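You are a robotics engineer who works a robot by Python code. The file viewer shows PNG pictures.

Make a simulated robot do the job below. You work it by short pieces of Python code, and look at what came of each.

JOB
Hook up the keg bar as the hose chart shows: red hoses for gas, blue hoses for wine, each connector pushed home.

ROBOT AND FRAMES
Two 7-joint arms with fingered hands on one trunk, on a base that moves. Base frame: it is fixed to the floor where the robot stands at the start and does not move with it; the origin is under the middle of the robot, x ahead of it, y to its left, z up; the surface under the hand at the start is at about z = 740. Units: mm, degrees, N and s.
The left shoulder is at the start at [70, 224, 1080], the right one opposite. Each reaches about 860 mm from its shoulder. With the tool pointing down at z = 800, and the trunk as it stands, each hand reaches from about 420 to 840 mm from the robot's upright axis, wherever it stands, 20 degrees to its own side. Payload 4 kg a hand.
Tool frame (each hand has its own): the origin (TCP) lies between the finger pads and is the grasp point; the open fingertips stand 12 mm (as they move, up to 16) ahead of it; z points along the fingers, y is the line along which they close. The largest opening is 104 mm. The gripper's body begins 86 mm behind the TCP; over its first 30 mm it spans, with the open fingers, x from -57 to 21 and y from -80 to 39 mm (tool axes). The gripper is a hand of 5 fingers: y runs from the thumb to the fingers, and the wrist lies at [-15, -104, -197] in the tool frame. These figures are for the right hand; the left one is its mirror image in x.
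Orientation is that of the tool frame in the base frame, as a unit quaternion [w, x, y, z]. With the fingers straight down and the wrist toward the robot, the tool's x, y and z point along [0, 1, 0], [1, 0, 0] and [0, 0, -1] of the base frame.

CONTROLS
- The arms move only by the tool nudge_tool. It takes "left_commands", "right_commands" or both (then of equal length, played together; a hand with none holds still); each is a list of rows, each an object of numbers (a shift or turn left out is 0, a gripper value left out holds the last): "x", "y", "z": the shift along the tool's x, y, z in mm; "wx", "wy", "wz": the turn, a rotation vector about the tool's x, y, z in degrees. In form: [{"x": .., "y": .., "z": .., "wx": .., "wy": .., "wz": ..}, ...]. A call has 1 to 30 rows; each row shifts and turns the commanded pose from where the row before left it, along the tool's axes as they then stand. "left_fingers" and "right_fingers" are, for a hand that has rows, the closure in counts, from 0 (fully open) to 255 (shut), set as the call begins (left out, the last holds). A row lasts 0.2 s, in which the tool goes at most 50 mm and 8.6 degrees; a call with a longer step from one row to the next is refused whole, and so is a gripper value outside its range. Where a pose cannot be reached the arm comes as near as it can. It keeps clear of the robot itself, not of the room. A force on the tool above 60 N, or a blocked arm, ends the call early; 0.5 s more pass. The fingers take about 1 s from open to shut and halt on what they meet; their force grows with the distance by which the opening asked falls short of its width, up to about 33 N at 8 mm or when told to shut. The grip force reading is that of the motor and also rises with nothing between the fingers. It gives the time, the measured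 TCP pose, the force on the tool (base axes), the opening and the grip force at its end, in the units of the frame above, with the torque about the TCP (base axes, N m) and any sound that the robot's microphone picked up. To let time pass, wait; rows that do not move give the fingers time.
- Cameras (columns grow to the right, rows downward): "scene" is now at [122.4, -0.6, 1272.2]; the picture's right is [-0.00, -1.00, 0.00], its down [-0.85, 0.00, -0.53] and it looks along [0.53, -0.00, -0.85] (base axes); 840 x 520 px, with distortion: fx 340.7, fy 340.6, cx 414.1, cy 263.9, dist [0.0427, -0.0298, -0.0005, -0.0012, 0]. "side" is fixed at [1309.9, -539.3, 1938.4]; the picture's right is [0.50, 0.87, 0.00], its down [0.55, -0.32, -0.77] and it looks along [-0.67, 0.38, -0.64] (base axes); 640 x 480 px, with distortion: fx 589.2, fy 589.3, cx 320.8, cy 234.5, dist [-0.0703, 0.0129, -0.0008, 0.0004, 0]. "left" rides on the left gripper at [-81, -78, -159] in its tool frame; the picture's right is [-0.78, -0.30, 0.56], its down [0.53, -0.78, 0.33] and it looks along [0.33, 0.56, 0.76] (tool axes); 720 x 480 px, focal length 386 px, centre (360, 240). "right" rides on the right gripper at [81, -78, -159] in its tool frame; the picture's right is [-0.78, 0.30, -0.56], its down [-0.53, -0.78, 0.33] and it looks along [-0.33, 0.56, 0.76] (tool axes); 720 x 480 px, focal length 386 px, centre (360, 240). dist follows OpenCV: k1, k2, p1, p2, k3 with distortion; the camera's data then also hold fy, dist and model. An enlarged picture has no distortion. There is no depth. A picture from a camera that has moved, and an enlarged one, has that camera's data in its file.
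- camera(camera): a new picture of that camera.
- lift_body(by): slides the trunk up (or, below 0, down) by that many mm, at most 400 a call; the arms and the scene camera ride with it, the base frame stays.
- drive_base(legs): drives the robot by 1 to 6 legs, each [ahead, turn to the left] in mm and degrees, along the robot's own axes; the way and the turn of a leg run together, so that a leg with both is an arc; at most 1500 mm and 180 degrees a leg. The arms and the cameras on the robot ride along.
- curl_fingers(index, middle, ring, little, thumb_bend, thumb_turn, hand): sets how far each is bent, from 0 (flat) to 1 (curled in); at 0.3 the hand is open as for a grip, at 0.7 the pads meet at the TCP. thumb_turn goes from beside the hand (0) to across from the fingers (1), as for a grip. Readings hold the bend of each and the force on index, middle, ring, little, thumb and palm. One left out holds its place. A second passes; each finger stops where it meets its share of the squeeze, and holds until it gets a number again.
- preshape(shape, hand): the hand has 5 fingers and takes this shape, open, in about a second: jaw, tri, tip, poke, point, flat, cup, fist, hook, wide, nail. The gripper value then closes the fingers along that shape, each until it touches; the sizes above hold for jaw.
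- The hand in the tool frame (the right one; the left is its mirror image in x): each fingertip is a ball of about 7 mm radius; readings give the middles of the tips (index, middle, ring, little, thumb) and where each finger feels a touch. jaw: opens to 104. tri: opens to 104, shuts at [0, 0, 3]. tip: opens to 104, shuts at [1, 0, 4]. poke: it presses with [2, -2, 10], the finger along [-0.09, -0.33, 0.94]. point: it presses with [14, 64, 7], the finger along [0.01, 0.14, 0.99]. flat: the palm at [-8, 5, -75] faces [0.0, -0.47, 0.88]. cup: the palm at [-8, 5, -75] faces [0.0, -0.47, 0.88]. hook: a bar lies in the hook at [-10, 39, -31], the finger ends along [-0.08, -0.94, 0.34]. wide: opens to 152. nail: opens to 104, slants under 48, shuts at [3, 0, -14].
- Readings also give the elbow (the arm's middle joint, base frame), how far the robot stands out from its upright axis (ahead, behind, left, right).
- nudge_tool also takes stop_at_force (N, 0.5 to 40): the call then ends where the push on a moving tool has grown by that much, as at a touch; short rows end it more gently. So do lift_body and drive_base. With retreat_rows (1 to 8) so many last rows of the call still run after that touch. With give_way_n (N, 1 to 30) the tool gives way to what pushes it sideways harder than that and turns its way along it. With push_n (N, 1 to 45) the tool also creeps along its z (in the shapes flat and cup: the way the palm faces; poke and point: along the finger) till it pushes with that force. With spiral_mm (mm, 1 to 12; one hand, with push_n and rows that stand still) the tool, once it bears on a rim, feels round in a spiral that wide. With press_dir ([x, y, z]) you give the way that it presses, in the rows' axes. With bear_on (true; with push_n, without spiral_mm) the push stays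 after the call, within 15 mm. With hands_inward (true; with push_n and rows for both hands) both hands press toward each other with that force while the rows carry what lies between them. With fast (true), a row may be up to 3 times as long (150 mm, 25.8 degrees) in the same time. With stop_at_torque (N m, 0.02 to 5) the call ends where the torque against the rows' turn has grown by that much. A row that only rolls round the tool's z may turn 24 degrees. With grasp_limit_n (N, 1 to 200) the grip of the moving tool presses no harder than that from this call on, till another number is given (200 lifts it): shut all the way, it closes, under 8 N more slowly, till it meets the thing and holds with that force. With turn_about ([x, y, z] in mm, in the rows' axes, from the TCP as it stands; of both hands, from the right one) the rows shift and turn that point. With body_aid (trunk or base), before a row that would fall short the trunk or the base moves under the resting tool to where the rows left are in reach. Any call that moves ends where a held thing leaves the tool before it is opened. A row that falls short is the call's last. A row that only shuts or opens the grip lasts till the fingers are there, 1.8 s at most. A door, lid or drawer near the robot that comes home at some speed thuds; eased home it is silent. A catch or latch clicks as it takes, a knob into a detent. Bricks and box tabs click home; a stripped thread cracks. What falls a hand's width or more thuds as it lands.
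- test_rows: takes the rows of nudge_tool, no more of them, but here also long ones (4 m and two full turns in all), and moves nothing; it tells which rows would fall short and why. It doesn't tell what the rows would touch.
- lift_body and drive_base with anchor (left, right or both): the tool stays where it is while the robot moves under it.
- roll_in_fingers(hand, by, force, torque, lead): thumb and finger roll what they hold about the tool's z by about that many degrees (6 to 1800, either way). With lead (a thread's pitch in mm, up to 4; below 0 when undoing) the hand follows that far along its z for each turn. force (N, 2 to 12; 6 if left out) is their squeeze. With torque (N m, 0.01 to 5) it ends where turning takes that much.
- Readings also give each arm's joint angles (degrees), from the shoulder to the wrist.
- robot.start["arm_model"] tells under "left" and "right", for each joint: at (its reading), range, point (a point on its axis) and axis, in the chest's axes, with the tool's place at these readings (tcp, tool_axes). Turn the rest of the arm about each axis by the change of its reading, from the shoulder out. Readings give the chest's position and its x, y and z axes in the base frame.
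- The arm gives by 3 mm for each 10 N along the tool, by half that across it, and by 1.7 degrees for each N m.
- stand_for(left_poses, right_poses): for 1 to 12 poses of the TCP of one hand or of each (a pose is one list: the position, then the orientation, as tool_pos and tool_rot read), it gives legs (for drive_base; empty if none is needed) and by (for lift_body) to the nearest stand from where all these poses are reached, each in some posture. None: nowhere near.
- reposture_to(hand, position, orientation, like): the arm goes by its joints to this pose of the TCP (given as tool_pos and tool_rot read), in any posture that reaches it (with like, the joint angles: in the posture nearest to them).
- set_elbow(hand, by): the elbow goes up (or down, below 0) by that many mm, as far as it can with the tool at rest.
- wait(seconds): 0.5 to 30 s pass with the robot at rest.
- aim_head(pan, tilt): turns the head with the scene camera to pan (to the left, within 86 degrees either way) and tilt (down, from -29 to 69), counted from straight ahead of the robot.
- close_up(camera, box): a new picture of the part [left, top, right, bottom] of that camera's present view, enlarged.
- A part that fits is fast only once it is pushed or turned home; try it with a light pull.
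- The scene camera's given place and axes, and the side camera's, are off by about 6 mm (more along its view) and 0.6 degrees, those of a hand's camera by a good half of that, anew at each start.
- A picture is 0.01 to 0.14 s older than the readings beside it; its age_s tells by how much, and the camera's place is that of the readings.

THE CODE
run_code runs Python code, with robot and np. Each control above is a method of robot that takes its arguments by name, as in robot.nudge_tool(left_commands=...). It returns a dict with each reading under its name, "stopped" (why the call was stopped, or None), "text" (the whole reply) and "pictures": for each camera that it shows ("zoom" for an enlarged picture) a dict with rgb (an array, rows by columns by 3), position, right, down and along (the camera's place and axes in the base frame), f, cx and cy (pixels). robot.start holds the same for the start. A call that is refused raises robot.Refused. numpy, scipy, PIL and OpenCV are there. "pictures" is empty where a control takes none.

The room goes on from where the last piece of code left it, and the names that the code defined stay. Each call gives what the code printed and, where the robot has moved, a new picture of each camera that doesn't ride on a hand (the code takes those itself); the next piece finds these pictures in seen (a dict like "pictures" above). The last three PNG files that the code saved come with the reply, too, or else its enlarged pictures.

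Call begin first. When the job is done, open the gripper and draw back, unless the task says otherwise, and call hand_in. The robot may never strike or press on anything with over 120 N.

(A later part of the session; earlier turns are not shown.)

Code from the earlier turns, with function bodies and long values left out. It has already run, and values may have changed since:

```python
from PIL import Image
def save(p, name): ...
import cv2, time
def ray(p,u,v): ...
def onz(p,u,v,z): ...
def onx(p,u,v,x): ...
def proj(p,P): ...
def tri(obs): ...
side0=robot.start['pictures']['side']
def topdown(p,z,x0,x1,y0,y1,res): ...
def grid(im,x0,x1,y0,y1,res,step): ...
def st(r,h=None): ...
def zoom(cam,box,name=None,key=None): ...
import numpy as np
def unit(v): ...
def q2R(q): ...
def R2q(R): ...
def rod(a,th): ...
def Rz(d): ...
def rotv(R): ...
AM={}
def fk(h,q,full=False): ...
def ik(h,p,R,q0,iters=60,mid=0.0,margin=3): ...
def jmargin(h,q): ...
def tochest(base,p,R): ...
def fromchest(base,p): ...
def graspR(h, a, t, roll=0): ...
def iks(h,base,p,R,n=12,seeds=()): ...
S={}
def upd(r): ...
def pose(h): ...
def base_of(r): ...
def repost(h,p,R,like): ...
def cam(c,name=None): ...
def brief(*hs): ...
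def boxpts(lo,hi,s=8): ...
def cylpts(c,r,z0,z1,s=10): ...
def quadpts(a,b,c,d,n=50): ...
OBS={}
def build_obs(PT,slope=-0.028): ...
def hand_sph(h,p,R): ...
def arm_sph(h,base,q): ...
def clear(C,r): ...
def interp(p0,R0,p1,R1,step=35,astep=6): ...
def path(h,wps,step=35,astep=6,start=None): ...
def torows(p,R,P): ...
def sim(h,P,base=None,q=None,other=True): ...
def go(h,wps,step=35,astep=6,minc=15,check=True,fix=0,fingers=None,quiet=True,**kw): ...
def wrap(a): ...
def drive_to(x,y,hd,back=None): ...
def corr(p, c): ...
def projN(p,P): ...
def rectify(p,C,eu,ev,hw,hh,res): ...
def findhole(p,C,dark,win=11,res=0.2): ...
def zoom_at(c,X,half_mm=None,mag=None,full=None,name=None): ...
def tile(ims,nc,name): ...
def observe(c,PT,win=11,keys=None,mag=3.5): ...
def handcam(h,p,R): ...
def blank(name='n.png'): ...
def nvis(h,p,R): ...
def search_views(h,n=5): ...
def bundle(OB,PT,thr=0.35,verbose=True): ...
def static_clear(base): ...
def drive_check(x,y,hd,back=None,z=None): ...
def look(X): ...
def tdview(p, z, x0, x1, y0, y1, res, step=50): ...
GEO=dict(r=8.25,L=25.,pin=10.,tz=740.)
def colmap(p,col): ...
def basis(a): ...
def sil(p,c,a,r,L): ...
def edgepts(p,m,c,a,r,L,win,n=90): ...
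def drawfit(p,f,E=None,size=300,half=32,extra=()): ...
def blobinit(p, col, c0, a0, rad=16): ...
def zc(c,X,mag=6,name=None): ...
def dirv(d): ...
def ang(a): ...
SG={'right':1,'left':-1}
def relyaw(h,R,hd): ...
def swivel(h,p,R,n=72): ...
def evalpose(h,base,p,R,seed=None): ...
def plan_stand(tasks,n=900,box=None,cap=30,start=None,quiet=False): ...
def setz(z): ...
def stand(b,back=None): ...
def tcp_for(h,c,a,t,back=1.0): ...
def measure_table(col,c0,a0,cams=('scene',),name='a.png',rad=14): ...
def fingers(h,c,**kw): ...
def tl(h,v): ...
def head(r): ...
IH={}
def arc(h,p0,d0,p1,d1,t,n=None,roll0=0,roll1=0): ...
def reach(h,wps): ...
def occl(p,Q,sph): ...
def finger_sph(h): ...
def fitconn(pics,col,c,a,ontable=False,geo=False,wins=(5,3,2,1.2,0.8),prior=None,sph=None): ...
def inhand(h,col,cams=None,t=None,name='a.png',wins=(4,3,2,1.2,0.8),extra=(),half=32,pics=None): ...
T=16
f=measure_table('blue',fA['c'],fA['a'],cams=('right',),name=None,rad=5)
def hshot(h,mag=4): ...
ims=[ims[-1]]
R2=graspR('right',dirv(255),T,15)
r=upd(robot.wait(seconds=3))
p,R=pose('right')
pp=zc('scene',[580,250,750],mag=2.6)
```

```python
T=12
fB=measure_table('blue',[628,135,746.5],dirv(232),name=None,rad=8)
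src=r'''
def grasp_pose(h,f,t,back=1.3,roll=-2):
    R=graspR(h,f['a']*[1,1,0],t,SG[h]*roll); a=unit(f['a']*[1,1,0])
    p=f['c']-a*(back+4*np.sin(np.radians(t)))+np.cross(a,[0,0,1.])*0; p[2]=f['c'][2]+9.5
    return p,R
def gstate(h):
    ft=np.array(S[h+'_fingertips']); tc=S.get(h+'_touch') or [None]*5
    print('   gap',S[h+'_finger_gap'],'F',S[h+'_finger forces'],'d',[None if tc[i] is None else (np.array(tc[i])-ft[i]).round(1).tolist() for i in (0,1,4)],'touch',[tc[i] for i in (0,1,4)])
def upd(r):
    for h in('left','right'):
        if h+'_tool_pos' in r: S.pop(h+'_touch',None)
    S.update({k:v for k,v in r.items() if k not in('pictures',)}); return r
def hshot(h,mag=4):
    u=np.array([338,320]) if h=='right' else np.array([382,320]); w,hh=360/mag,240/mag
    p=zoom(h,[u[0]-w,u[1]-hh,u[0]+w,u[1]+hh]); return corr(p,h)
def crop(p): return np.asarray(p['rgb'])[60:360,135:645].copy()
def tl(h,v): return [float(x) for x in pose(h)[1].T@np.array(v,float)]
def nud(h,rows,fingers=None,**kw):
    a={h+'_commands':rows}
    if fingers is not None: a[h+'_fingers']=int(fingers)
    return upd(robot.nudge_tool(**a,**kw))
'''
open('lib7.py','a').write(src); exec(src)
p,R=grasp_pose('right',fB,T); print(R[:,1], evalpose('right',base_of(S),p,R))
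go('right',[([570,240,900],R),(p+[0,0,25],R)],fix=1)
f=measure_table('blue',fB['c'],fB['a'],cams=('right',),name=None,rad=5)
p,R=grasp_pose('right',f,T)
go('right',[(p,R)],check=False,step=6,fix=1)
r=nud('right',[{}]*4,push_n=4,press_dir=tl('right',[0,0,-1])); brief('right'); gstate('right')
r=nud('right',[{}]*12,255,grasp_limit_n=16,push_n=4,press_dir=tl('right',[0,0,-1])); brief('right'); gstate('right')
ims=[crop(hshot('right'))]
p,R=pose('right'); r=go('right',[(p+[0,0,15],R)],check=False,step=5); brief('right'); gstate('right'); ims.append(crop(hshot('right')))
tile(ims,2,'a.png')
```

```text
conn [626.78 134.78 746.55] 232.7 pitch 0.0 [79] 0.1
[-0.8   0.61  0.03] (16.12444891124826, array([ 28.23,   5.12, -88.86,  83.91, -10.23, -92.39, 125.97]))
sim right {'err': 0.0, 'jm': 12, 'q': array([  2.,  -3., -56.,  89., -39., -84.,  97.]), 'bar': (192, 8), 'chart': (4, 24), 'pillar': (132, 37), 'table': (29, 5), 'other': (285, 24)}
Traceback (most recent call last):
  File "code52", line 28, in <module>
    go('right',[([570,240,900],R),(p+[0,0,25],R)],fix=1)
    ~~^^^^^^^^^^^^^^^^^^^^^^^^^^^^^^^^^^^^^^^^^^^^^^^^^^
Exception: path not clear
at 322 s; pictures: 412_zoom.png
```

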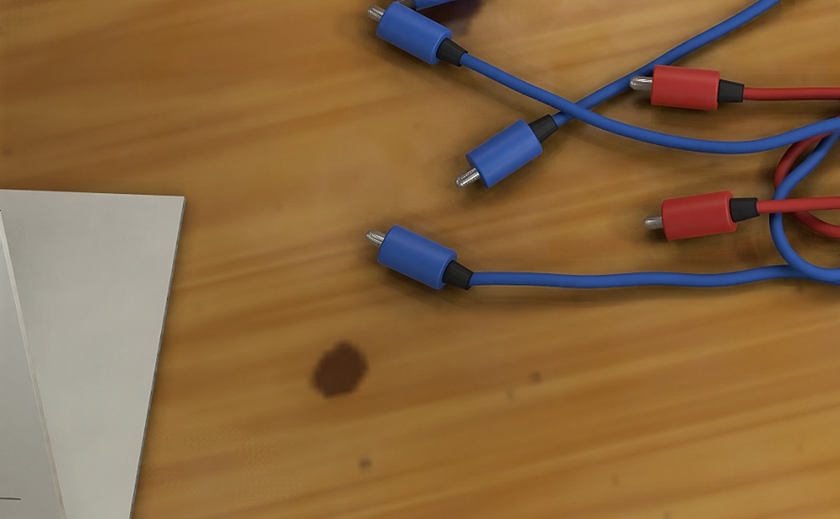

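```python
fA=measure_table('blue',[533,146,746.5],dirv(228),name='b.png',rad=4)
fingers('right',192)
p,R=grasp_pose('right',fA,T); a=unit(fA['a']*[1,1,0]); print(evalpose('right',base_of(S),p,R))
go('right',[([540,240,900],R),(p-a*28+[0,0,25],R)],fix=1,quiet=False)
go('right',[(p-a*28+[0,0,1],R),(p+[0,0,1],R)],check=False,step=5,stop_at_force=5); brief('right')
f=measure_table('blue',fA['c'],fA['a'],cams=('right',),name='a.png',rad=4)
print(grasp_pose('right',f,T)[0],pose('right')[0])
```

```text
conn [532.07 147.47 746.55] 228.5 pitch 0.0 [79] 0.09
(5.209812520743232, array([ 38.66,   1.92, -88.59,  69.93,   0.58, -84.23, 126.78]))
sim right {'err': 0.0, 'jm': 12, 'q': array([ 15.,  -0., -56.,  82., -28., -84., 101.]), 'bar': (148, 6), 'chart': (26, 24), 'pillar': (131, 37), 'table': (29, 5), 'other': (297, 24)}
t 328.9 stopped None base [1020.1  172.   178.8 1299.7]
  right [531.5, 149.4, 756.8] [-0.101, -0.411, 0.906, -0.028] F [0.2, -0.1, -0.2] gap 24.1 grip 0.0 q [30.0, 1.0, -75.0, 70.0, -11.0, -84.0, 117.0]
conn [532.13 149.98 746.55] 227.8 pitch 0.0 [63] 0.11
[533.56 151.55 756.05] [531.5 149.4 756.8]
at 329 s; pictures: scene, side, b.png, a.png
```

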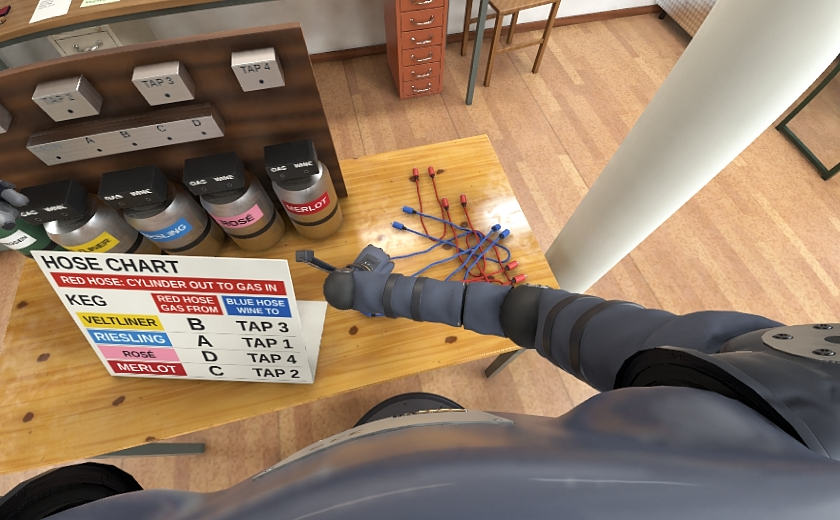

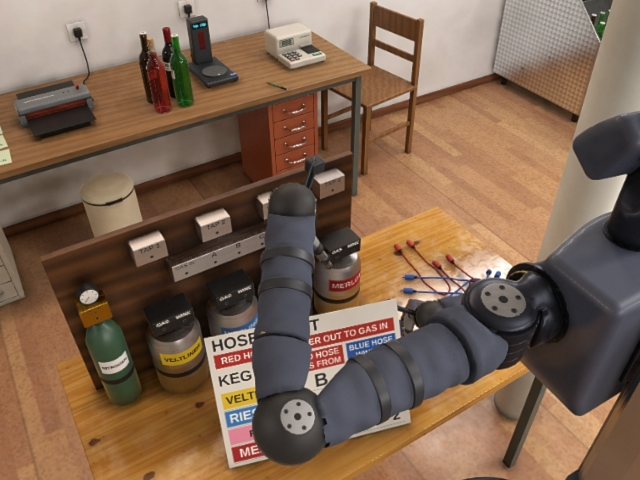

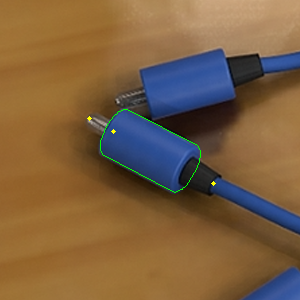

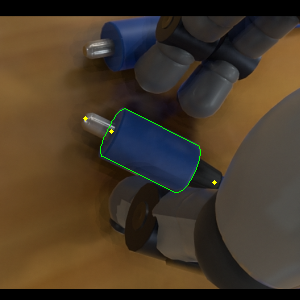

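```python
p,R=grasp_pose('right',f,T)
go('right',[(p,R)],check=False,step=6,fix=1)
r=nud('right',[{}]*4,push_n=4,press_dir=tl('right',[0,0,-1])); brief('right'); gstate('right')
r=nud('right',[{}]*12,255,grasp_limit_n=16,push_n=4,press_dir=tl('right',[0,0,-1])); brief('right'); gstate('right')
ims=[crop(hshot('right'))]
p,R=pose('right'); r=go('right',[(p+[0,0,15],R)],check=False,step=5); brief('right'); gstate('right'); ims.append(crop(hshot('right')))
r=upd(robot.wait(seconds=5)); gstate('right'); print(S['right_force'],S['right_torque']); ims.append(crop(hshot('right')))
p,R=pose('right'); r=go('right',[(p+[0,40,70],R)],step=10); brief('right'); gstate('right'); 
r=upd(robot.wait(seconds=8)); gstate('right'); print(S['right_force'],S['right_torque']); ims.append(crop(hshot('right')))
tile(ims,2,'a.png')
```

```text
t 331.6 stopped None base [1020.5  172.3  178.8 1299.7]
  right [534.3, 151.1, 753.5] [-0.102, -0.402, 0.909, -0.024] F [-0.5, 0.2, 2.2] gap 25.2 grip 0.2 q [30.0, 0.0, -75.0, 69.0, -12.0, -84.0, 118.0]
   gap 25.2 F [0.0, 2.8, 0.1, 0.1, 0.2, 0.0] d [None, [-3.2, -1.0, 7.8], None] touch [None, [-11.6, 17.6, 11.3], None]
t 334.3 stopped None base [1022.   172.   178.8 1300.2]
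  right [534.6, 150.6, 754.0] [-0.102, -0.403, 0.909, -0.025] F [0.3, 0.0, 4.8] gap 13.2 grip 16.0 q [30.0, 0.0, -75.0, 69.0, -12.0, -84.0, 118.0]
   gap 13.2 F [6.4, 9.4, 0.0, 0.0, 13.4, 0.0] d [[0.8, -4.9, 2.0], [-1.2, -5.1, 2.3], [0.0, 3.9, 2.0]] touch [[8.4, 8.1, 5.0], [-10.4, 8.6, 5.5], [0.1, -7.3, 3.8]]
t 335.3 stopped None base [1020.   173.   178.8 1300. ]
  right [533.1, 151.7, 765.0] [-0.101, -0.402, 0.909, -0.027] F [0.0, -0.1, -0.7] gap 12.2 grip 11.0 q [30.0, 1.0, -74.0, 72.0, -11.0, -86.0, 117.0]
   gap 12.2 F [4.0, 4.4, 0.0, 0.1, 8.5, 0.1] d [[0.3, -3.9, 1.4], [0.2, -6.7, 1.7], [0.0, 3.6, 0.9]] touch [[7.9, 7.9, 4.6], [-9.0, 7.0, 4.9], [-0.8, -8.0, 5.1]]
   gap 12.3 F [4.3, 4.7, 0.0, 0.0, 8.9, 0.0] d [[-0.2, -5.3, 1.8], [0.4, -5.7, 1.9], [0.7, 4.6, -0.3]] touch [[7.9, 8.4, 5.5], [-8.8, 8.0, 5.1], [-0.1, -7.0, 3.9]]
[0.1, -0.5, -0.6] [-0.05, 0.03, -0.01]
t 342.4 stopped None base [1020.2  173.3  178.8 1300.1]
  right [533.5, 192.5, 837.0] [-0.101, -0.403, 0.909, -0.026] F [-0.1, -1.3, -0.6] gap 12.3 grip 10.9 q [31.0, 10.0, -70.0, 91.0, -8.0, -96.0, 111.0]
   gap 12.3 F [4.3, 4.5, 0.0, 0.0, 8.9, 0.1] d [[-0.3, -5.6, 1.7], [-0.4, -5.3, 2.0], [0.5, 4.9, -0.7]] touch [[7.8, 8.1, 5.4], [-9.6, 8.4, 5.2], [-0.3, -6.7, 3.5]]
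   gap 12.2 F [4.0, 4.0, 0.1, 0.1, 8.1, 0.0] d [[-0.4, -3.6, 2.2], [-0.6, -5.8, 1.7], [1.0, 5.2, 0.6]] touch [[7.4, 7.9, 4.9], [-9.8, 7.9, 4.9], [0.2, -6.4, 4.8]]
[-0.2, -0.6, -0.5] [0.0, -0.03, -0.03]
at 350 s; pictures: scene, side, a.png
```

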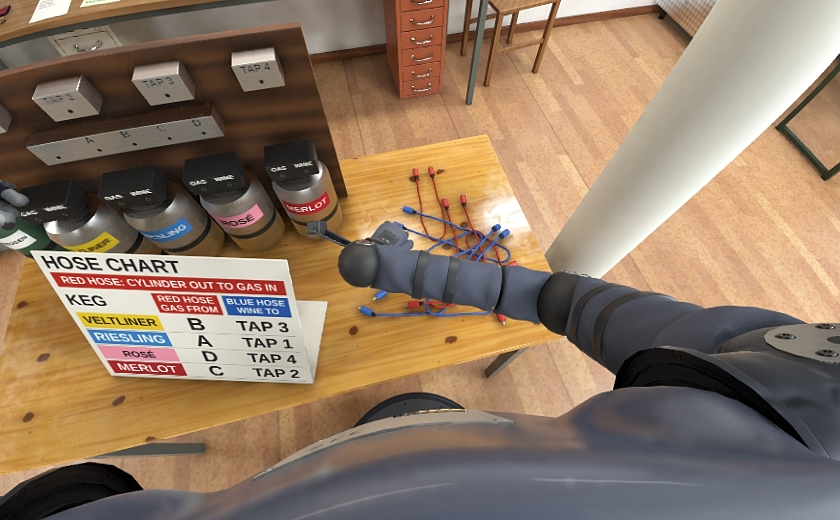

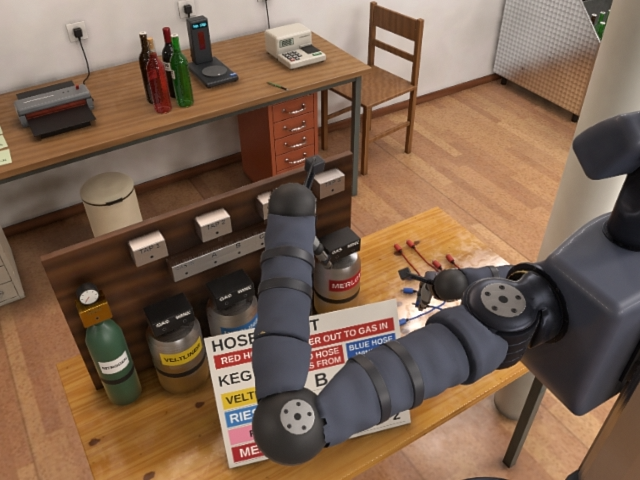

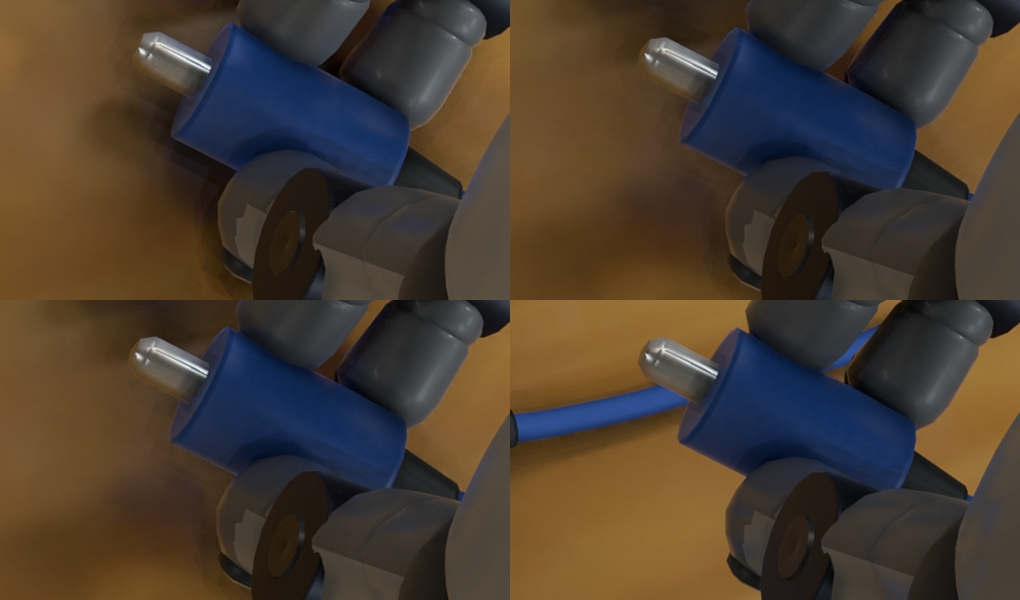

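```python
r=nud('right',[{}]*5,255,grasp_limit_n=18); gstate('right')
R2=graspR('right',dirv(235),T,50); wps=[([540,330,860],R2)]
print(sim('right',path('right',wps)))
go('right',wps,step=12,astep=5); brief('right'); gstate('right')
look([540,330,860])
f=inhand('right','blue',t=3,name='a.png'); gstate('right')
```

```text
gap 12.3 F [4.7, 5.2, 0.0, 0.1, 10.3, 0.0] d [[-0.2, -4.8, 2.4], [0.0, -5.3, 1.0], [-0.4, 5.1, -0.5]] touch [[8.6, 7.0, 5.0], [-9.2, 8.4, 4.2], [-1.2, -6.5, 3.7]]
{'err': 0.0, 'jm': 21, 'q': array([ 38.,  34., -51.,  83.,  65., -83.,  75.]), 'bar': (143, 24), 'chart': (72, 24), 'pillar': (138, 37), 'table': (86, 5), 'other': (309, 24)}
t 354.4 stopped None base [1021.3  173.5  178.8 1300.3]
  right [539.5, 330.5, 859.7] [0.11, -0.378, 0.819, -0.417] F [-1.2, 0.3, -0.9] gap 10.2 grip 12.9 q [34.0, 30.0, -42.0, 82.0, 58.0, -89.0, 72.0]
   gap 10.2 F [4.9, 4.9, 0.1, 0.0, 9.8, 0.0] d [[-1.1, -4.6, 1.3], [-0.4, -5.1, 1.6], [-0.1, 5.3, 2.3]] touch [[8.1, 7.0, 4.7], [-9.7, 6.5, 4.2], [0.6, -7.6, 5.1]]
right c [ 0.76 -1.92  6.71] tilt 11.6 yaw 1.6 tip [22.25 -1.33 11.14] [26, 46] 0.11
   gap 10.3 F [5.4, 4.5, 0.1, 0.0, 9.7, 0.0] d [[-0.3, -3.2, 1.2], [0.4, -5.3, 1.6], [-0.6, 5.3, 2.2]] touch [[8.1, 7.9, 4.8], [-8.9, 6.3, 4.2], [0.1, -7.6, 5.0]]
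at 355 s; pictures: scene, side, a.png
```

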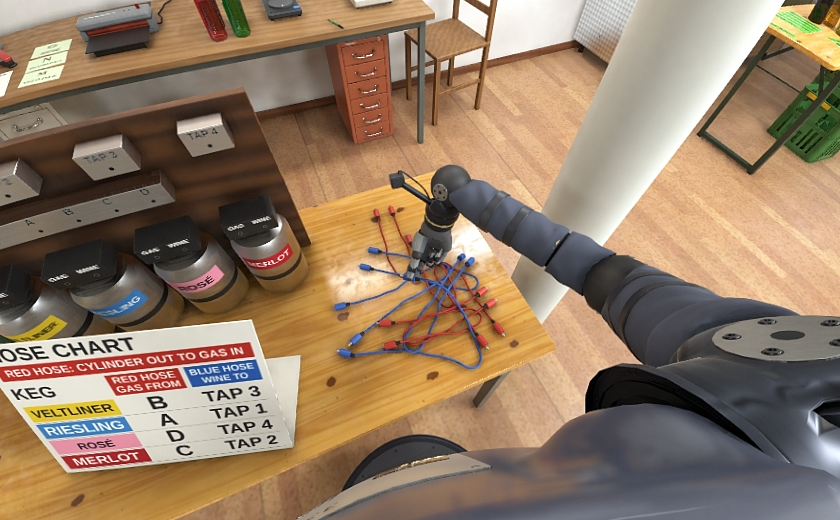

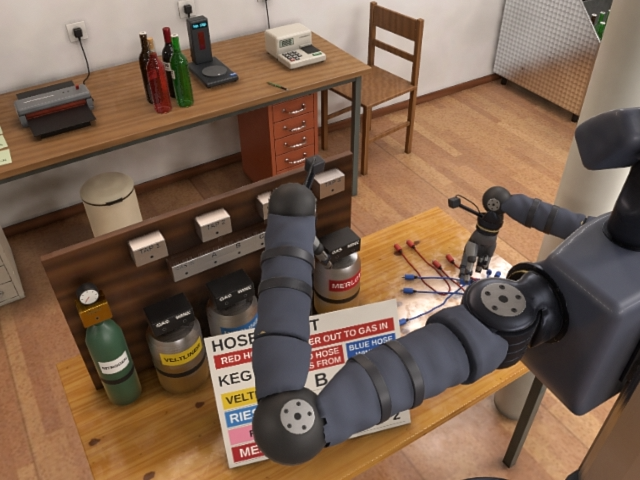

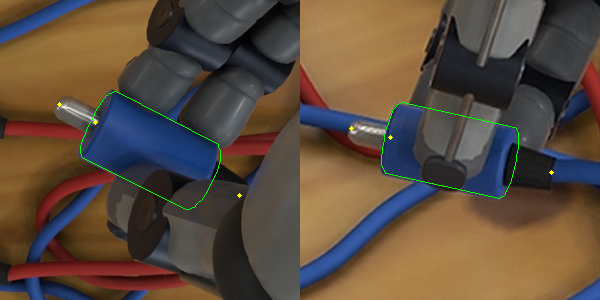

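```python
src=r'''
def tabledist(C):
    dx=np.maximum(C[:,0]-(789-0.026*C[:,1]),0); dz=C[:,2]-740
    return np.where(dx>0,np.hypot(dx,np.maximum(dz,0)),dz)
def clear(C,r):
    out={}
    for k,t in OBS.items():
        d=t.query(C)[0]-r; i=int(d.argmin()); out[k]=(round(float(d[i])),i)
    d=tabledist(C)-r; i=int(d.argmin()); out['table']=(round(float(d[i])),i)
    return out
def evalpose(h,base,p,R,seed=None):
    s=swivel(h,*tochest(base,p,R))
    if s is None: return -60.,np.zeros(7)
    Q,E,sh,W=s; m=AM[h]['rng']; mg=np.minimum(Q-m[:,0],m[:,1]-Q); mg[:,1]-=12; mg[:,3]=np.minimum(mg[:,3]+5,Q[:,3]-30)
    sc=np.minimum(mg.min(1),-Q[:,5]+5); best=-99;bq=Q[sc.argmax()]; f=np.linspace(0,1,6)[:,None]
    for i in np.argsort(-sc)[:8]:
        if sc[i]<=best: break
        C=fromchest(base,np.vstack([sh+(E[i]-sh)*f[2:],E[i]+(W-E[i])*f[1:]])); r=np.r_[np.full(4,60.),np.full(5,52.)]
        c=min((tabledist(C)-r).min(),*[(t.query(C,distance_upper_bound=160)[0]-r).min() for t in OBS.values()])
        v=min(sc[i],(c-25)/1.5)
        if v>best: best,bq=v,Q[i]
    return float(best),bq
'''
open('lib7.py','a').write(src); exec(src)
look([760,250,740]); pp=zc('scene',[780,260,740],mag=5); pd=zc('side',[780,260,740],mag=5)
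tile([tdview(pp,740,750,810,160,360,0.25,10),tdview(pd,740,750,810,160,360,0.25,10),tdview(corr(side0,'side'),740,750,810,160,360,0.25,10)],1,'a.png')
EDIR=unit([0.026,-1,0])
BOX=((980,1300),(-150,480),(135,230),(1050,1400))
for roll in (-30,-45):
    R=graspR('right',EDIR,15,roll); plan_stand([('right',np.array([783,250,750.]),R),('right',np.array([700,250,800.]),graspR('right',EDIR,15,0))],n=1200)
```

```text
here 30 stand [1021.  173.  179. 1304.] 30 [(46, [-15, 35, -71, 98, -88, -55, 126]), (30, [-2, 37, -58, 119, -12, -57, 74])]
here 30 stand [1020.  174.  179. 1303.] 30 [(35, [-1, 31, -94, 84, -94, -79, 137]), (30, [-2, 37, -58, 119, -12, -58, 74])]
at 357 s; pictures: scene, side, a.png
```

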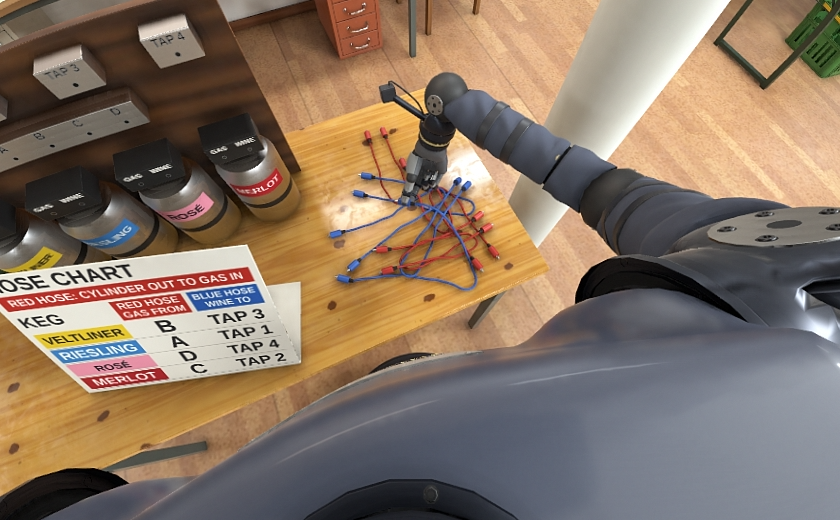

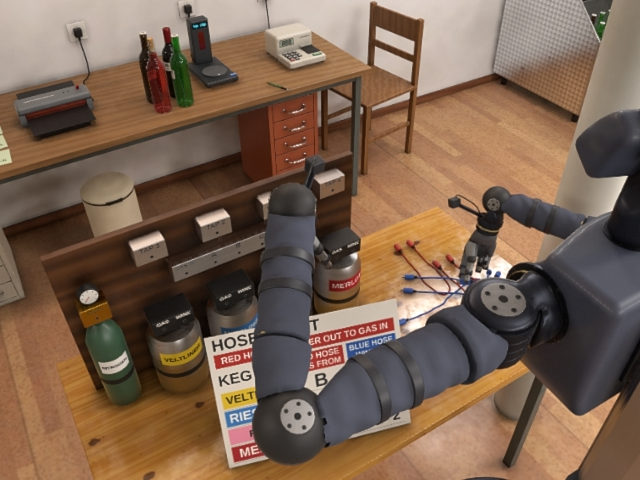

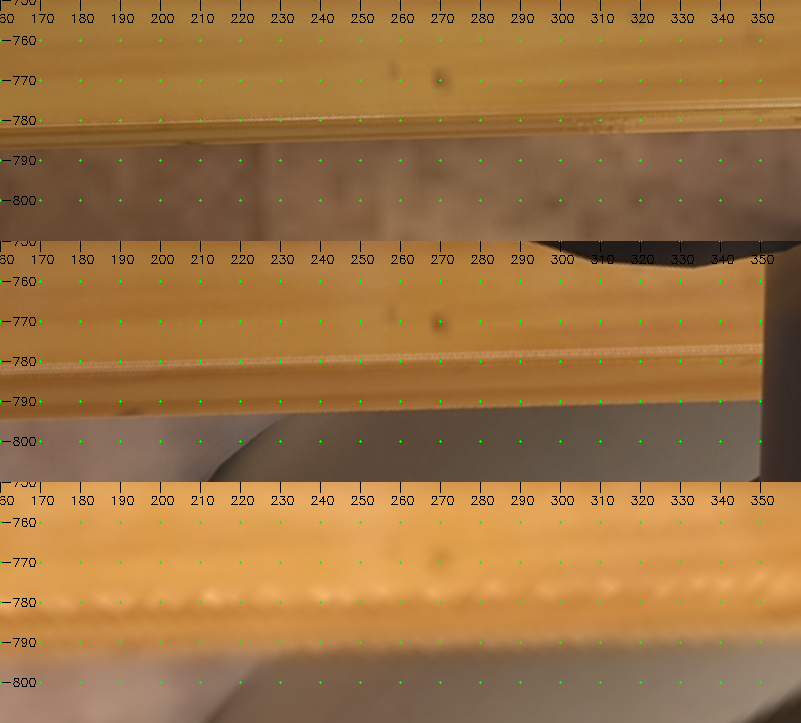

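```python
GEO['tz']=739.3
src=r'''
def selfdist(Cc):
    # distance of chest-frame points to chest box and column
    d=np.maximum(np.abs(Cc-[20,0,-70])-[125,165,165],0); a=np.linalg.norm(d,axis=1)
    b=np.where(Cc[:,2]<100,np.hypot(Cc[:,0]+30,Cc[:,1])-100,999)
    c=np.linalg.norm(Cc-[70,0,215],axis=1)-125
    return np.minimum(np.minimum(a,b),c)
def evalpose(h,base,p,R,seed=None):
    pc,Rc=tochest(base,p,R); s=swivel(h,pc,Rc)
    if s is None: return -60.,np.zeros(7)
    Q,E,sh,W=s; m=AM[h]['rng']; mg=np.minimum(Q-m[:,0],m[:,1]-Q); mg[:,1]-=12; mg[:,3]=np.minimum(mg[:,3]+5,Q[:,3]-30)
    C,r=hand_sph(h,pc,Rc); hs=((selfdist(C)-r).min()-30)/1.5
    sc=np.minimum(np.minimum(mg.min(1),-Q[:,5]+5),hs); best=-99;bq=Q[sc.argmax()]; f=np.linspace(0,1,6)[:,None]
    for i in np.argsort(-sc)[:8]:
        if sc[i]<=best: break
        Cc=np.vstack([sh+(E[i]-sh)*f[2:],E[i]+(W-E[i])*f[1:]]); C=fromchest(base,Cc); r=np.r_[np.full(4,60.),np.full(5,52.)]
        c=min((selfdist(Cc[3:])-r[3:]).min()+20,(tabledist(C)-r).min(),*[(t.query(C,distance_upper_bound=160)[0]-r).min() for t in OBS.values()])
        v=min(sc[i],(c-25)/1.5)
        if v>best: best,bq=v,Q[i]
    return float(best),bq
def edge_x(y): return 786.8-0.026*y
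'''
open('lib7.py','a').write(src); exec(src)
for roll in (-35,-45):
    R=graspR('right',EDIR,15,roll); plan_stand([('right',np.array([783,250,750.]),R),('right',np.array([700,250,800.]),graspR('right',EDIR,15,0))],n=1200)
    plan_stand([('right',np.array([783,250,750.]),R),('right',np.array([700,250,800.]),graspR('right',EDIR,15,0))],n=1200,box=((1000,1300),(170,171),(178.8,178.9),(1050,1400)))
```

```text
here -38 stand [1107.  116.  178. 1299.] 30 [(30, [-17, 36, -53, 95, -97, -41, 135]), (38, [6, 40, -50, 111, 6, -50, 64])]
here -37 stand [1128.  170.  179. 1301.] 30 [(30, [-11, 30, -59, 92, -90, -43, 127]), (43, [13, 33, -56, 106, 3, -55, 67])]
here -47 stand [1127.  125.  180. 1288.] 30 [(30, [-4, 38, -72, 89, -97, -60, 141]), (38, [9, 40, -50, 111, 8, -52, 64])]
here -46 stand [1143.  170.  179. 1278.] 30 [(30, [-10, 29, -59, 89, -104, -48, 136]), (41, [16, 33, -55, 108, 7, -58, 66])]
at 357 s; pictures: none, as the robot has not moved
```

```python
go('right',[([660,260,800],graspR('right',EDIR,T,0))],step=15,astep=5); gstate('right')
r=upd(robot.drive_base(legs=[[-130,0]],anchor='right')); brief('right'); gstate('right')
R=graspR('right',EDIR,15,-40); dn=unit(R[:,2]-EDIR*(R[:,2]@EDIR)); E0=np.array([edge_x(230),230,740.])
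pe=E0-dn*7.5-R@IH['right'][0]
wps=[(pe-dn*12,R)]; print(sim('right',path('right',wps)),reach('right',wps))
go('right',wps,step=12,astep=5,check=False,fix=1); brief('right'); gstate('right')
look(E0)
f=inhand('right','blue',cams=('right','scene'),name='a.png',extra=[E0+EDIR*k for k in(-30,0,30)],half=40)
```

```text
gap 10.2 F [5.2, 4.8, 0.0, 0.1, 9.5, 0.1] d [[0.1, -3.7, 0.8], [-0.8, -4.2, 1.2], [0.3, 5.0, 2.2]] touch [[8.5, 7.4, 4.4], [-9.2, 7.7, 4.9], [-0.4, -6.4, 5.3]]
t 362.7 stopped None base [1146.6  171.2  178.6 1299.8]
  right [655.6, 258.2, 800.2] [0.076, 0.711, -0.695, 0.077] F [0.5, -1.0, -0.2] gap 10.2 grip 12.5 q [24.0, 31.0, -60.0, 97.0, 10.0, -54.0, 65.0]
   gap 10.2 F [5.3, 4.7, 0.0, 0.0, 9.5, 0.0] d [[0.6, -4.2, 2.3], [-0.4, -3.6, 1.0], [0.1, 4.1, 1.8]] touch [[8.2, 7.1, 5.0], [-8.8, 8.3, 4.7], [-0.6, -7.3, 4.9]]
{'err': 0.0, 'jm': 42, 'q': array([-12.,  26., -58.,  90., -98., -44., 130.]), 'bar': (277, 8), 'chart': (195, 24), 'pillar': (352, 38), 'table': (9, 0), 'other': (330, 26)} True
t 366.5 stopped None base [1146.1  169.9  178.6 1298.8]
  right [796.8, 231.9, 762.7] [0.328, 0.699, -0.618, -0.15] F [-0.5, -0.4, -0.3] gap 10.3 grip 12.5 q [-13.0, 26.0, -56.0, 90.0, -100.0, -43.0, 130.0]
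   gap 10.3 F [4.6, 4.9, 0.0, 0.0, 9.6, 0.0] d [[0.7, -5.6, 2.1], [-1.5, -5.7, 1.2], [-0.3, 3.3, 1.7]] touch [[8.3, 5.7, 4.8], [-9.5, 6.4, 3.9], [-1.0, -8.1, 4.8]]
right c [-0.32 -0.86  6.87] tilt 17.8 yaw -0.7 tip [20.58 -1.13 13.59] [23, 20] 0.15
at 368 s; pictures: scene, side, a.png
```

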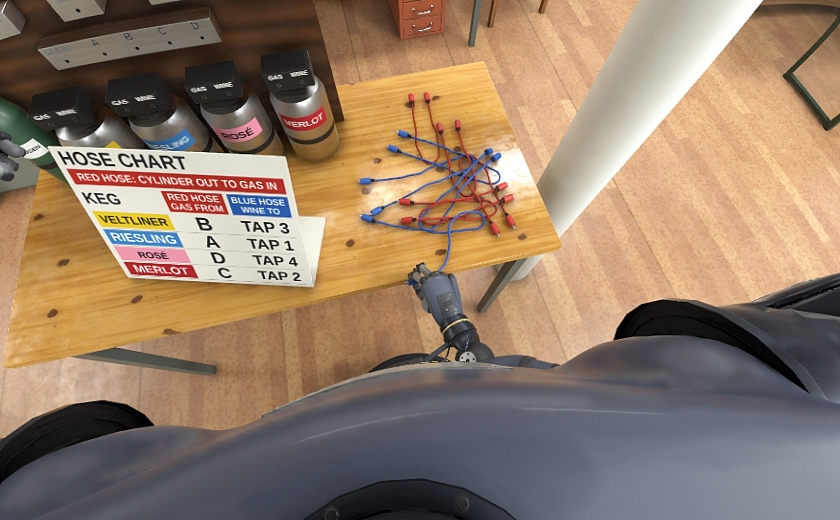

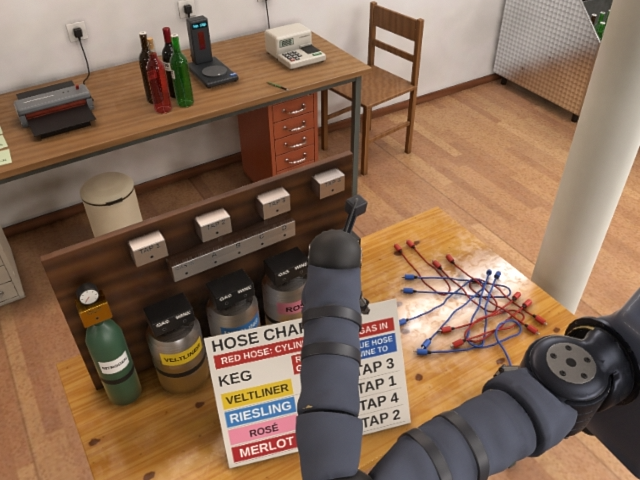

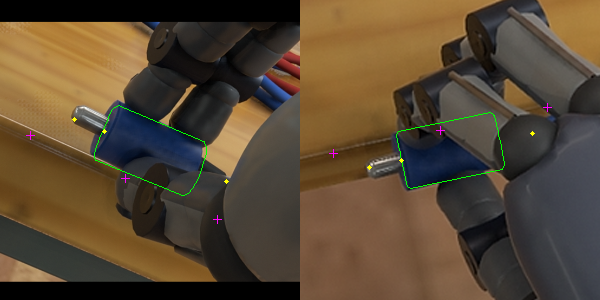

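```python
ims=[crop(hshot('right'))]
r=go('right',[(pe+dn*2,R)],check=False,step=2,stop_at_force=2.5); print((pose('right')[0]-pe)@dn,S['right_force']); gstate('right')
for k in range(3):
    r=nud('right',[{}]*4,push_n=4+4*k,press_dir=tl('right',dn)); p=pose('right')[0]; print('depth',round((p-pe)@dn,1),'lat',round((p-pe)@R[:,1],1),S['right_force']); gstate('right'); ims.append(crop(hshot('right')))
    if (p-pe)@dn>4: break
tile(ims,2,'a.png')
```

```text
STOPPED stopped in row 8 (right hand): the force on the tool changed by as much as was asked; the commanded pose now lies on the row's line, as far along as the tool got
-1.4740597404484128 [0.6, 0.8, 0.1]
   gap 9.8 F [5.8, 5.7, 0.0, 0.1, 11.6, 0.1] d [[0.3, -5.4, 2.2], [-0.1, -3.8, 1.2], [-0.2, 4.4, 1.7]] touch [[8.5, 5.6, 4.8], [-9.4, 7.0, 4.0], [-0.9, -7.0, 4.8]]
depth -1.1 lat -1.2 [2.1, -0.7, 2.6]
   gap 9.7 F [6.7, 7.7, 0.0, 0.0, 15.2, 0.0] d [[0.5, -4.3, 2.7], [-0.1, -3.5, 1.2], [1.1, 4.2, 2.1]] touch [[8.0, 7.4, 5.0], [-9.4, 7.3, 4.0], [0.4, -7.2, 5.2]]
depth -1.0 lat -1.2 [3.3, -0.4, 5.5]
   gap 9.7 F [8.1, 8.1, 0.1, 0.1, 16.0, 0.0] d [[-1.4, -2.9, 2.5], [-0.3, -4.1, 0.9], [0.3, 4.7, 1.7]] touch [[6.3, 7.2, 5.9], [-9.6, 6.7, 3.7], [-0.2, -6.7, 5.4]]
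depth -2.5 lat -0.2 [6.8, -0.3, 8.9]
   gap 10.0 F [9.5, 8.8, 0.0, 0.1, 17.5, 0.1] d [[-0.1, -3.0, 2.7], [0.6, -3.5, 1.1], [0.8, 4.6, 1.4]] touch [[7.6, 7.1, 6.1], [-8.7, 7.3, 3.9], [0.3, -6.8, 5.1]]
at 373 s; pictures: scene, side, a.png
```

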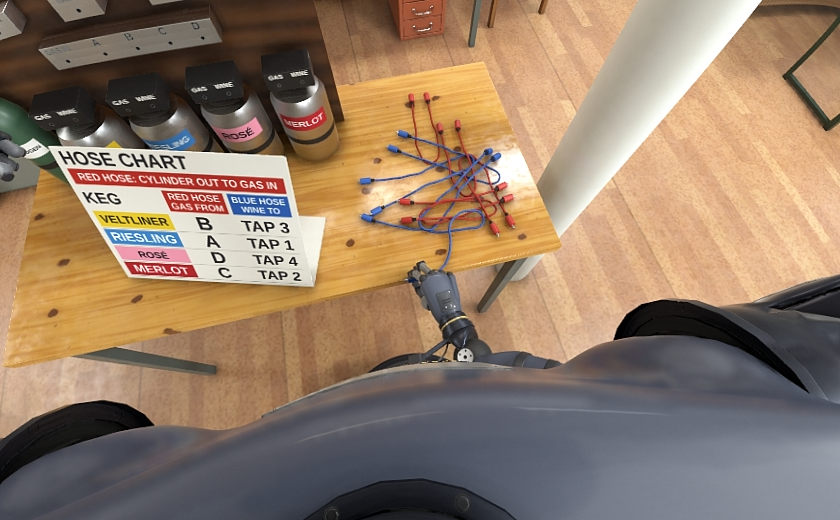

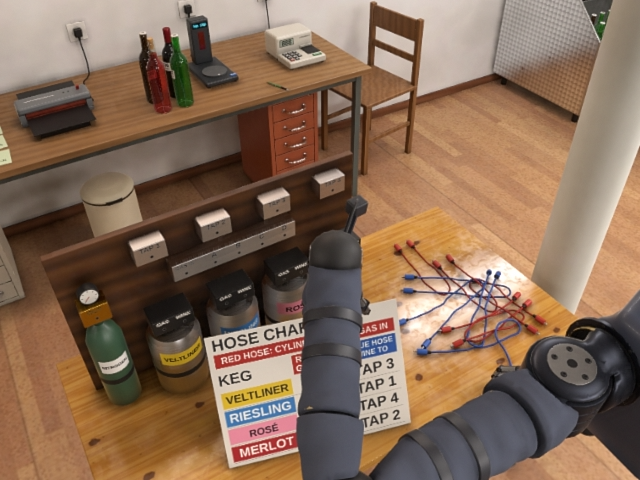

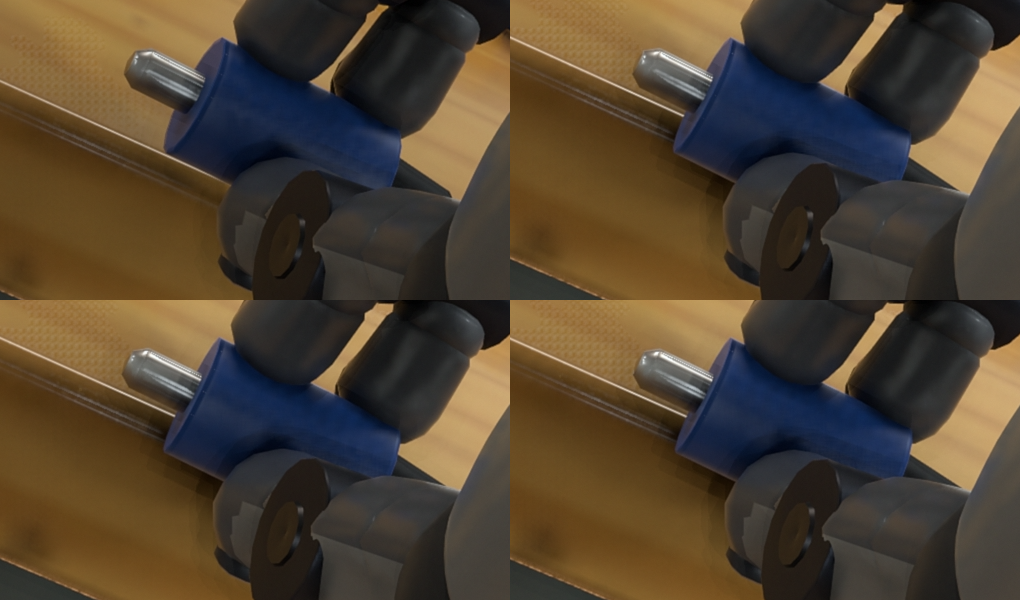

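```python
ims=[]
for k in range(4):
    r=nud('right',[{}]*4,255,grasp_limit_n=3,push_n=7+2*k,press_dir=tl('right',dn)); p=pose('right')[0]; print('depth',round((p-pe)@dn,1),'lat',round((p-pe)@R[:,1],1),S['right_force'],S['stopped']); gstate('right'); ims.append(crop(hshot('right')))
    if (p-pe)@dn>1.5: break
tile(ims,2,'a.png')
```

```text
depth -2.5 lat 0.2 [3.1, 0.3, 5.6] None
   gap 11.1 F [3.0, 2.5, 0.0, 0.0, 4.9, 0.1] d [[0.1, -4.2, 1.2], [-0.2, -7.2, 0.2], [0.4, 5.1, 2.5]] touch [[7.9, 8.2, 5.5], [-8.5, 6.0, 4.6], [0.4, -7.2, 5.3]]
depth -2.2 lat 0.0 [3.5, -1.1, 7.2] None
   gap 11.1 F [3.6, 2.8, 0.1, 0.0, 5.4, 0.0] d [[0.8, -4.3, 2.3], [-0.5, -4.8, -0.3], [-0.3, 5.3, 1.3]] touch [[8.6, 8.1, 6.6], [-8.8, 8.4, 4.1], [-0.3, -7.0, 4.1]]
depth -0.2 lat -0.1 [5.6, 1.1, 9.8] None
   gap 11.4 F [4.2, 3.4, 0.1, 0.0, 6.5, 0.1] d [[-0.3, -4.6, 1.4], [-0.1, -5.4, 1.4], [0.3, 5.2, 2.5]] touch [[7.5, 7.8, 5.7], [-8.5, 8.0, 4.4], [0.3, -7.1, 5.3]]
depth 0.0 lat -0.3 [5.8, -0.4, 10.6] None
   gap 11.4 F [4.4, 3.7, 0.1, 0.0, 6.8, 0.1] d [[-0.5, -4.6, 0.7], [-0.2, -5.2, 1.2], [-0.6, 5.9, 2.5]] touch [[7.3, 7.8, 5.0], [-8.6, 8.2, 4.2], [-0.6, -6.4, 5.3]]
at 377 s; pictures: scene, side, a.png
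```

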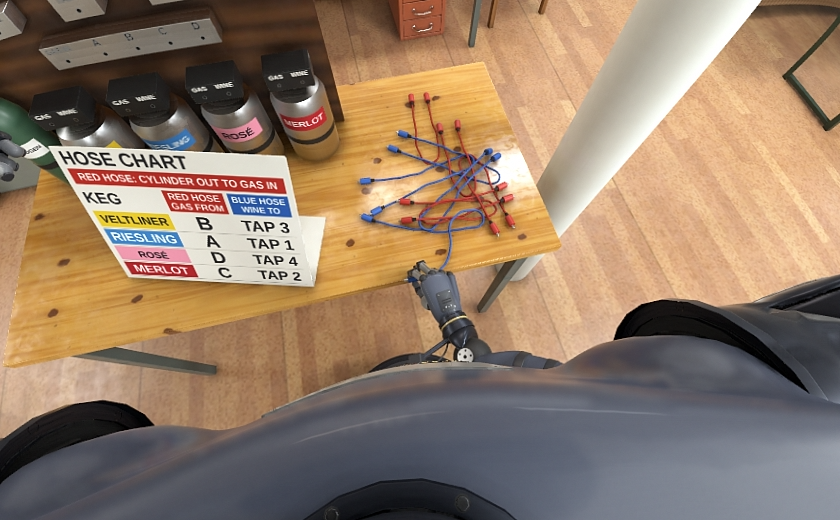

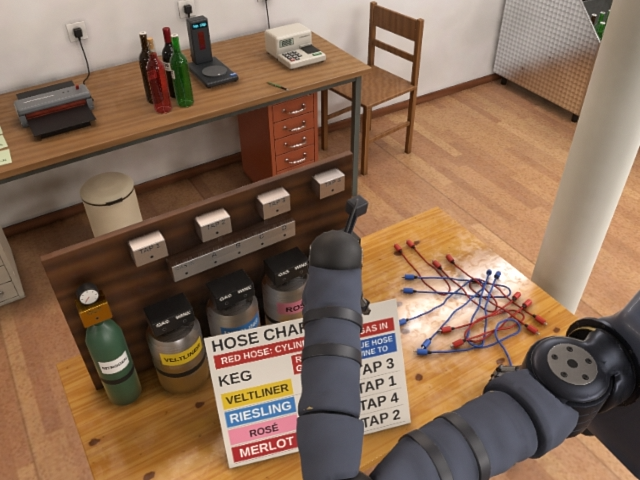

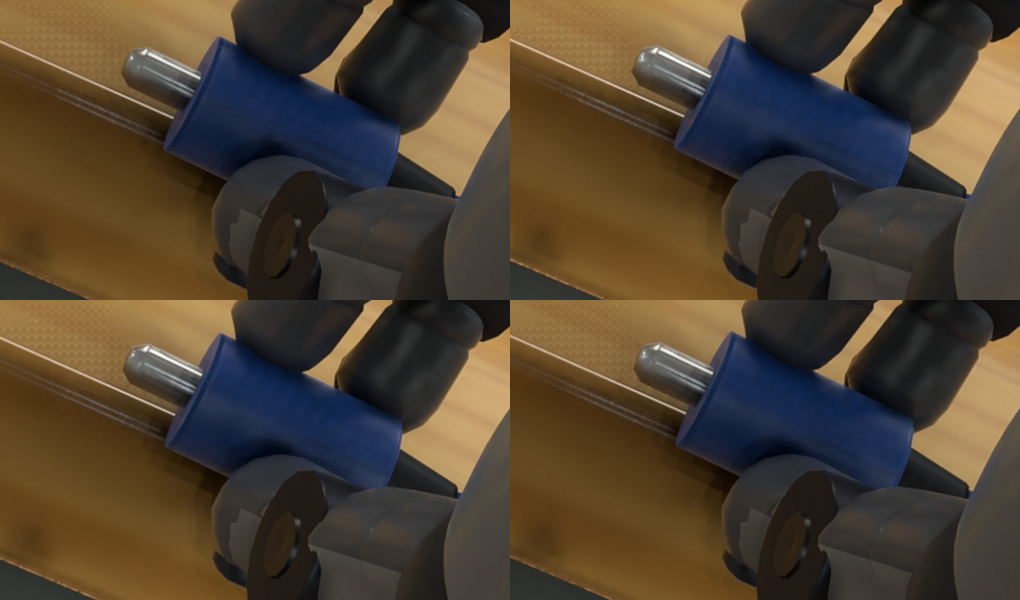

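```python
ims=[]
for k in range(4):
    r=nud('right',[{}]*3,255,grasp_limit_n=1,push_n=11+2*k,press_dir=tl('right',dn)); p=pose('right')[0]; print('depth',round((p-pe)@dn,1),'lat',round((p-pe)@R[:,1],1),S['right_force'],S['stopped']); gstate('right'); ims.append(crop(hshot('right')))
    if (p-pe)@dn>1.8: break
tile(ims,2,'a.png')
```

```text
depth 2.7 lat 0.6 [-0.5, -0.2, 3.4] None
   gap 11.6 F [2.1, 1.4, 0.0, 0.1, 1.8, 0.0] d [[-0.6, -4.8, 0.3], [0.4, -6.3, -1.3], [-0.3, 4.8, 1.3]] touch [[8.8, 8.1, 3.8], [-8.1, 7.6, 2.6], [0.0, -7.8, 4.1]]
at 378 s; pictures: scene, side, a.png
```

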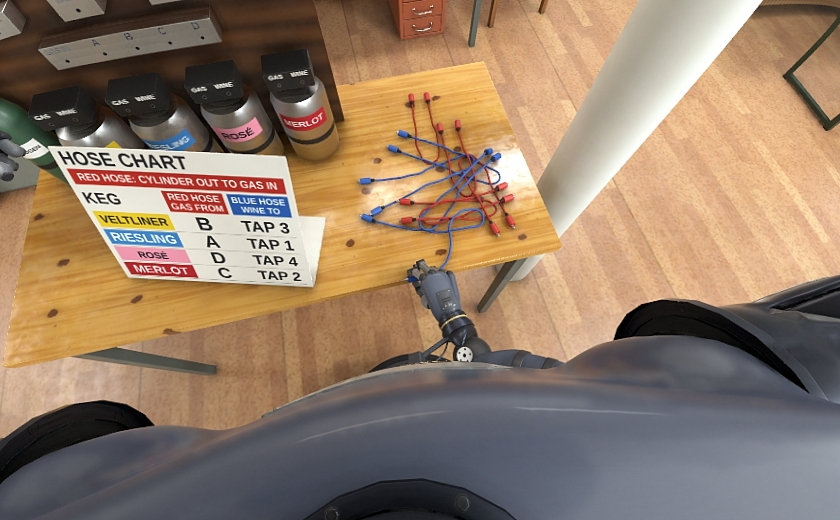

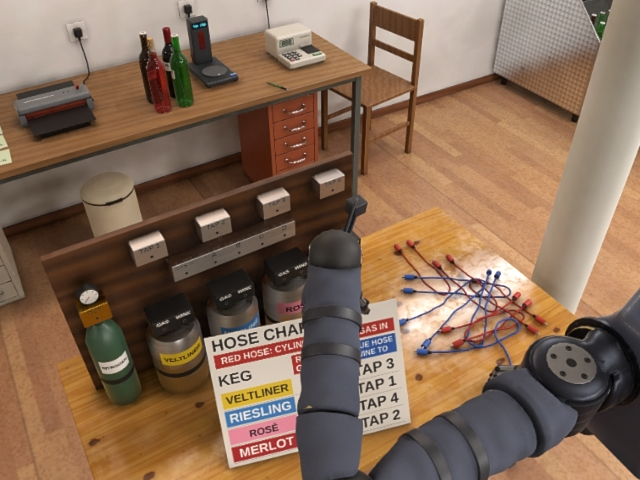

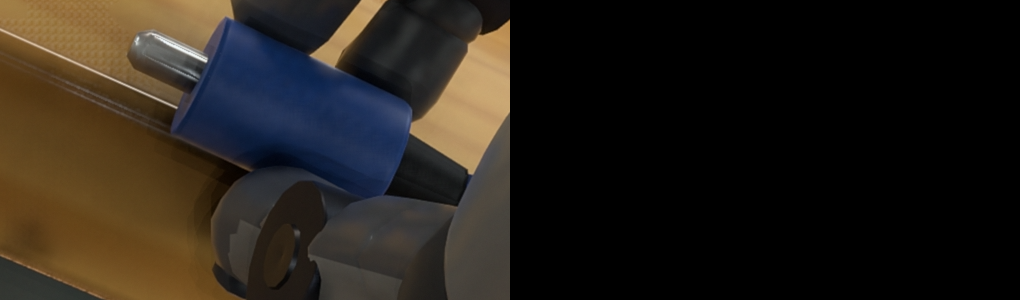

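```python
r=nud('right',[{}]*8,255,grasp_limit_n=18); gstate('right'); ims=[crop(hshot('right'))]
p,_=pose('right'); go('right',[(p-dn*15,R)],check=False,step=5); gstate('right')
wps=[([740,240,800],R),([640,260,860],graspR('right',dirv(255),15,10)),([600,300,880],graspR('right',dirv(235),15,50))]
go('right',wps,step=15,astep=6); brief('right'); gstate('right'); ims.append(crop(hshot('right')))
look([600,300,880])
IH['right']=(np.array([0,-1,2.8]),unit([np.cos(.26),0,np.sin(.26)]))
f=inhand('right','blue',name='b.png')
upd(robot.wait(seconds=10)); gstate('right'); ims.append(crop(hshot('right'))); tile(ims,3,'a.png')
```

```text
gap 10.2 F [10.3, 9.1, 0.0, 0.0, 17.7, 0.0] d [[0.1, -4.4, -1.3], [-1.4, -5.5, 0.0], [-0.8, 4.7, -0.8]] touch [[9.2, 8.1, 2.7], [-9.6, 7.9, 2.9], [-0.3, -6.7, 2.6]]
   gap 9.3 F [6.6, 5.5, 0.1, 0.0, 12.1, 0.1] d [[-1.1, -3.9, 0.7], [0.8, -4.4, 0.1], [-1.3, 6.4, 0.3]] touch [[7.2, 8.5, 4.3], [-8.7, 7.5, 3.2], [-0.8, -6.7, 3.5]]
t 385.7 stopped None base [1145.1  169.5  178.6 1301.2]
  right [600.9, 300.6, 882.0] [0.088, -0.366, 0.821, -0.428] F [0.3, 0.1, 0.7] gap 9.2 grip 12.6 q [37.0, 14.0, -26.0, 69.0, 44.0, -96.0, 64.0]
   gap 9.2 F [6.6, 5.1, 0.1, 0.0, 11.7, 0.1] d [[0.6, -4.0, 0.1], [-0.4, -5.0, 0.1], [-0.8, 4.6, 0.1]] touch [[8.6, 7.6, 4.2], [-9.0, 7.1, 2.8], [-0.3, -8.5, 3.3]]
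right c [ 2.18 -1.52  3.72] tilt 13.7 yaw 0.3 tip [23.5  -1.42  8.93] [43, 39] 0.1
   gap 9.2 F [6.5, 5.4, 0.0, 0.0, 12.1, 0.0] d [[0.1, -2.2, 0.0], [0.1, -4.1, -0.2], [-0.3, 4.7, 0.3]] touch [[8.1, 9.4, 4.1], [-8.3, 7.4, 2.9], [0.2, -8.4, 3.5]]
at 398 s; pictures: scene, side, b.png, a.png
```

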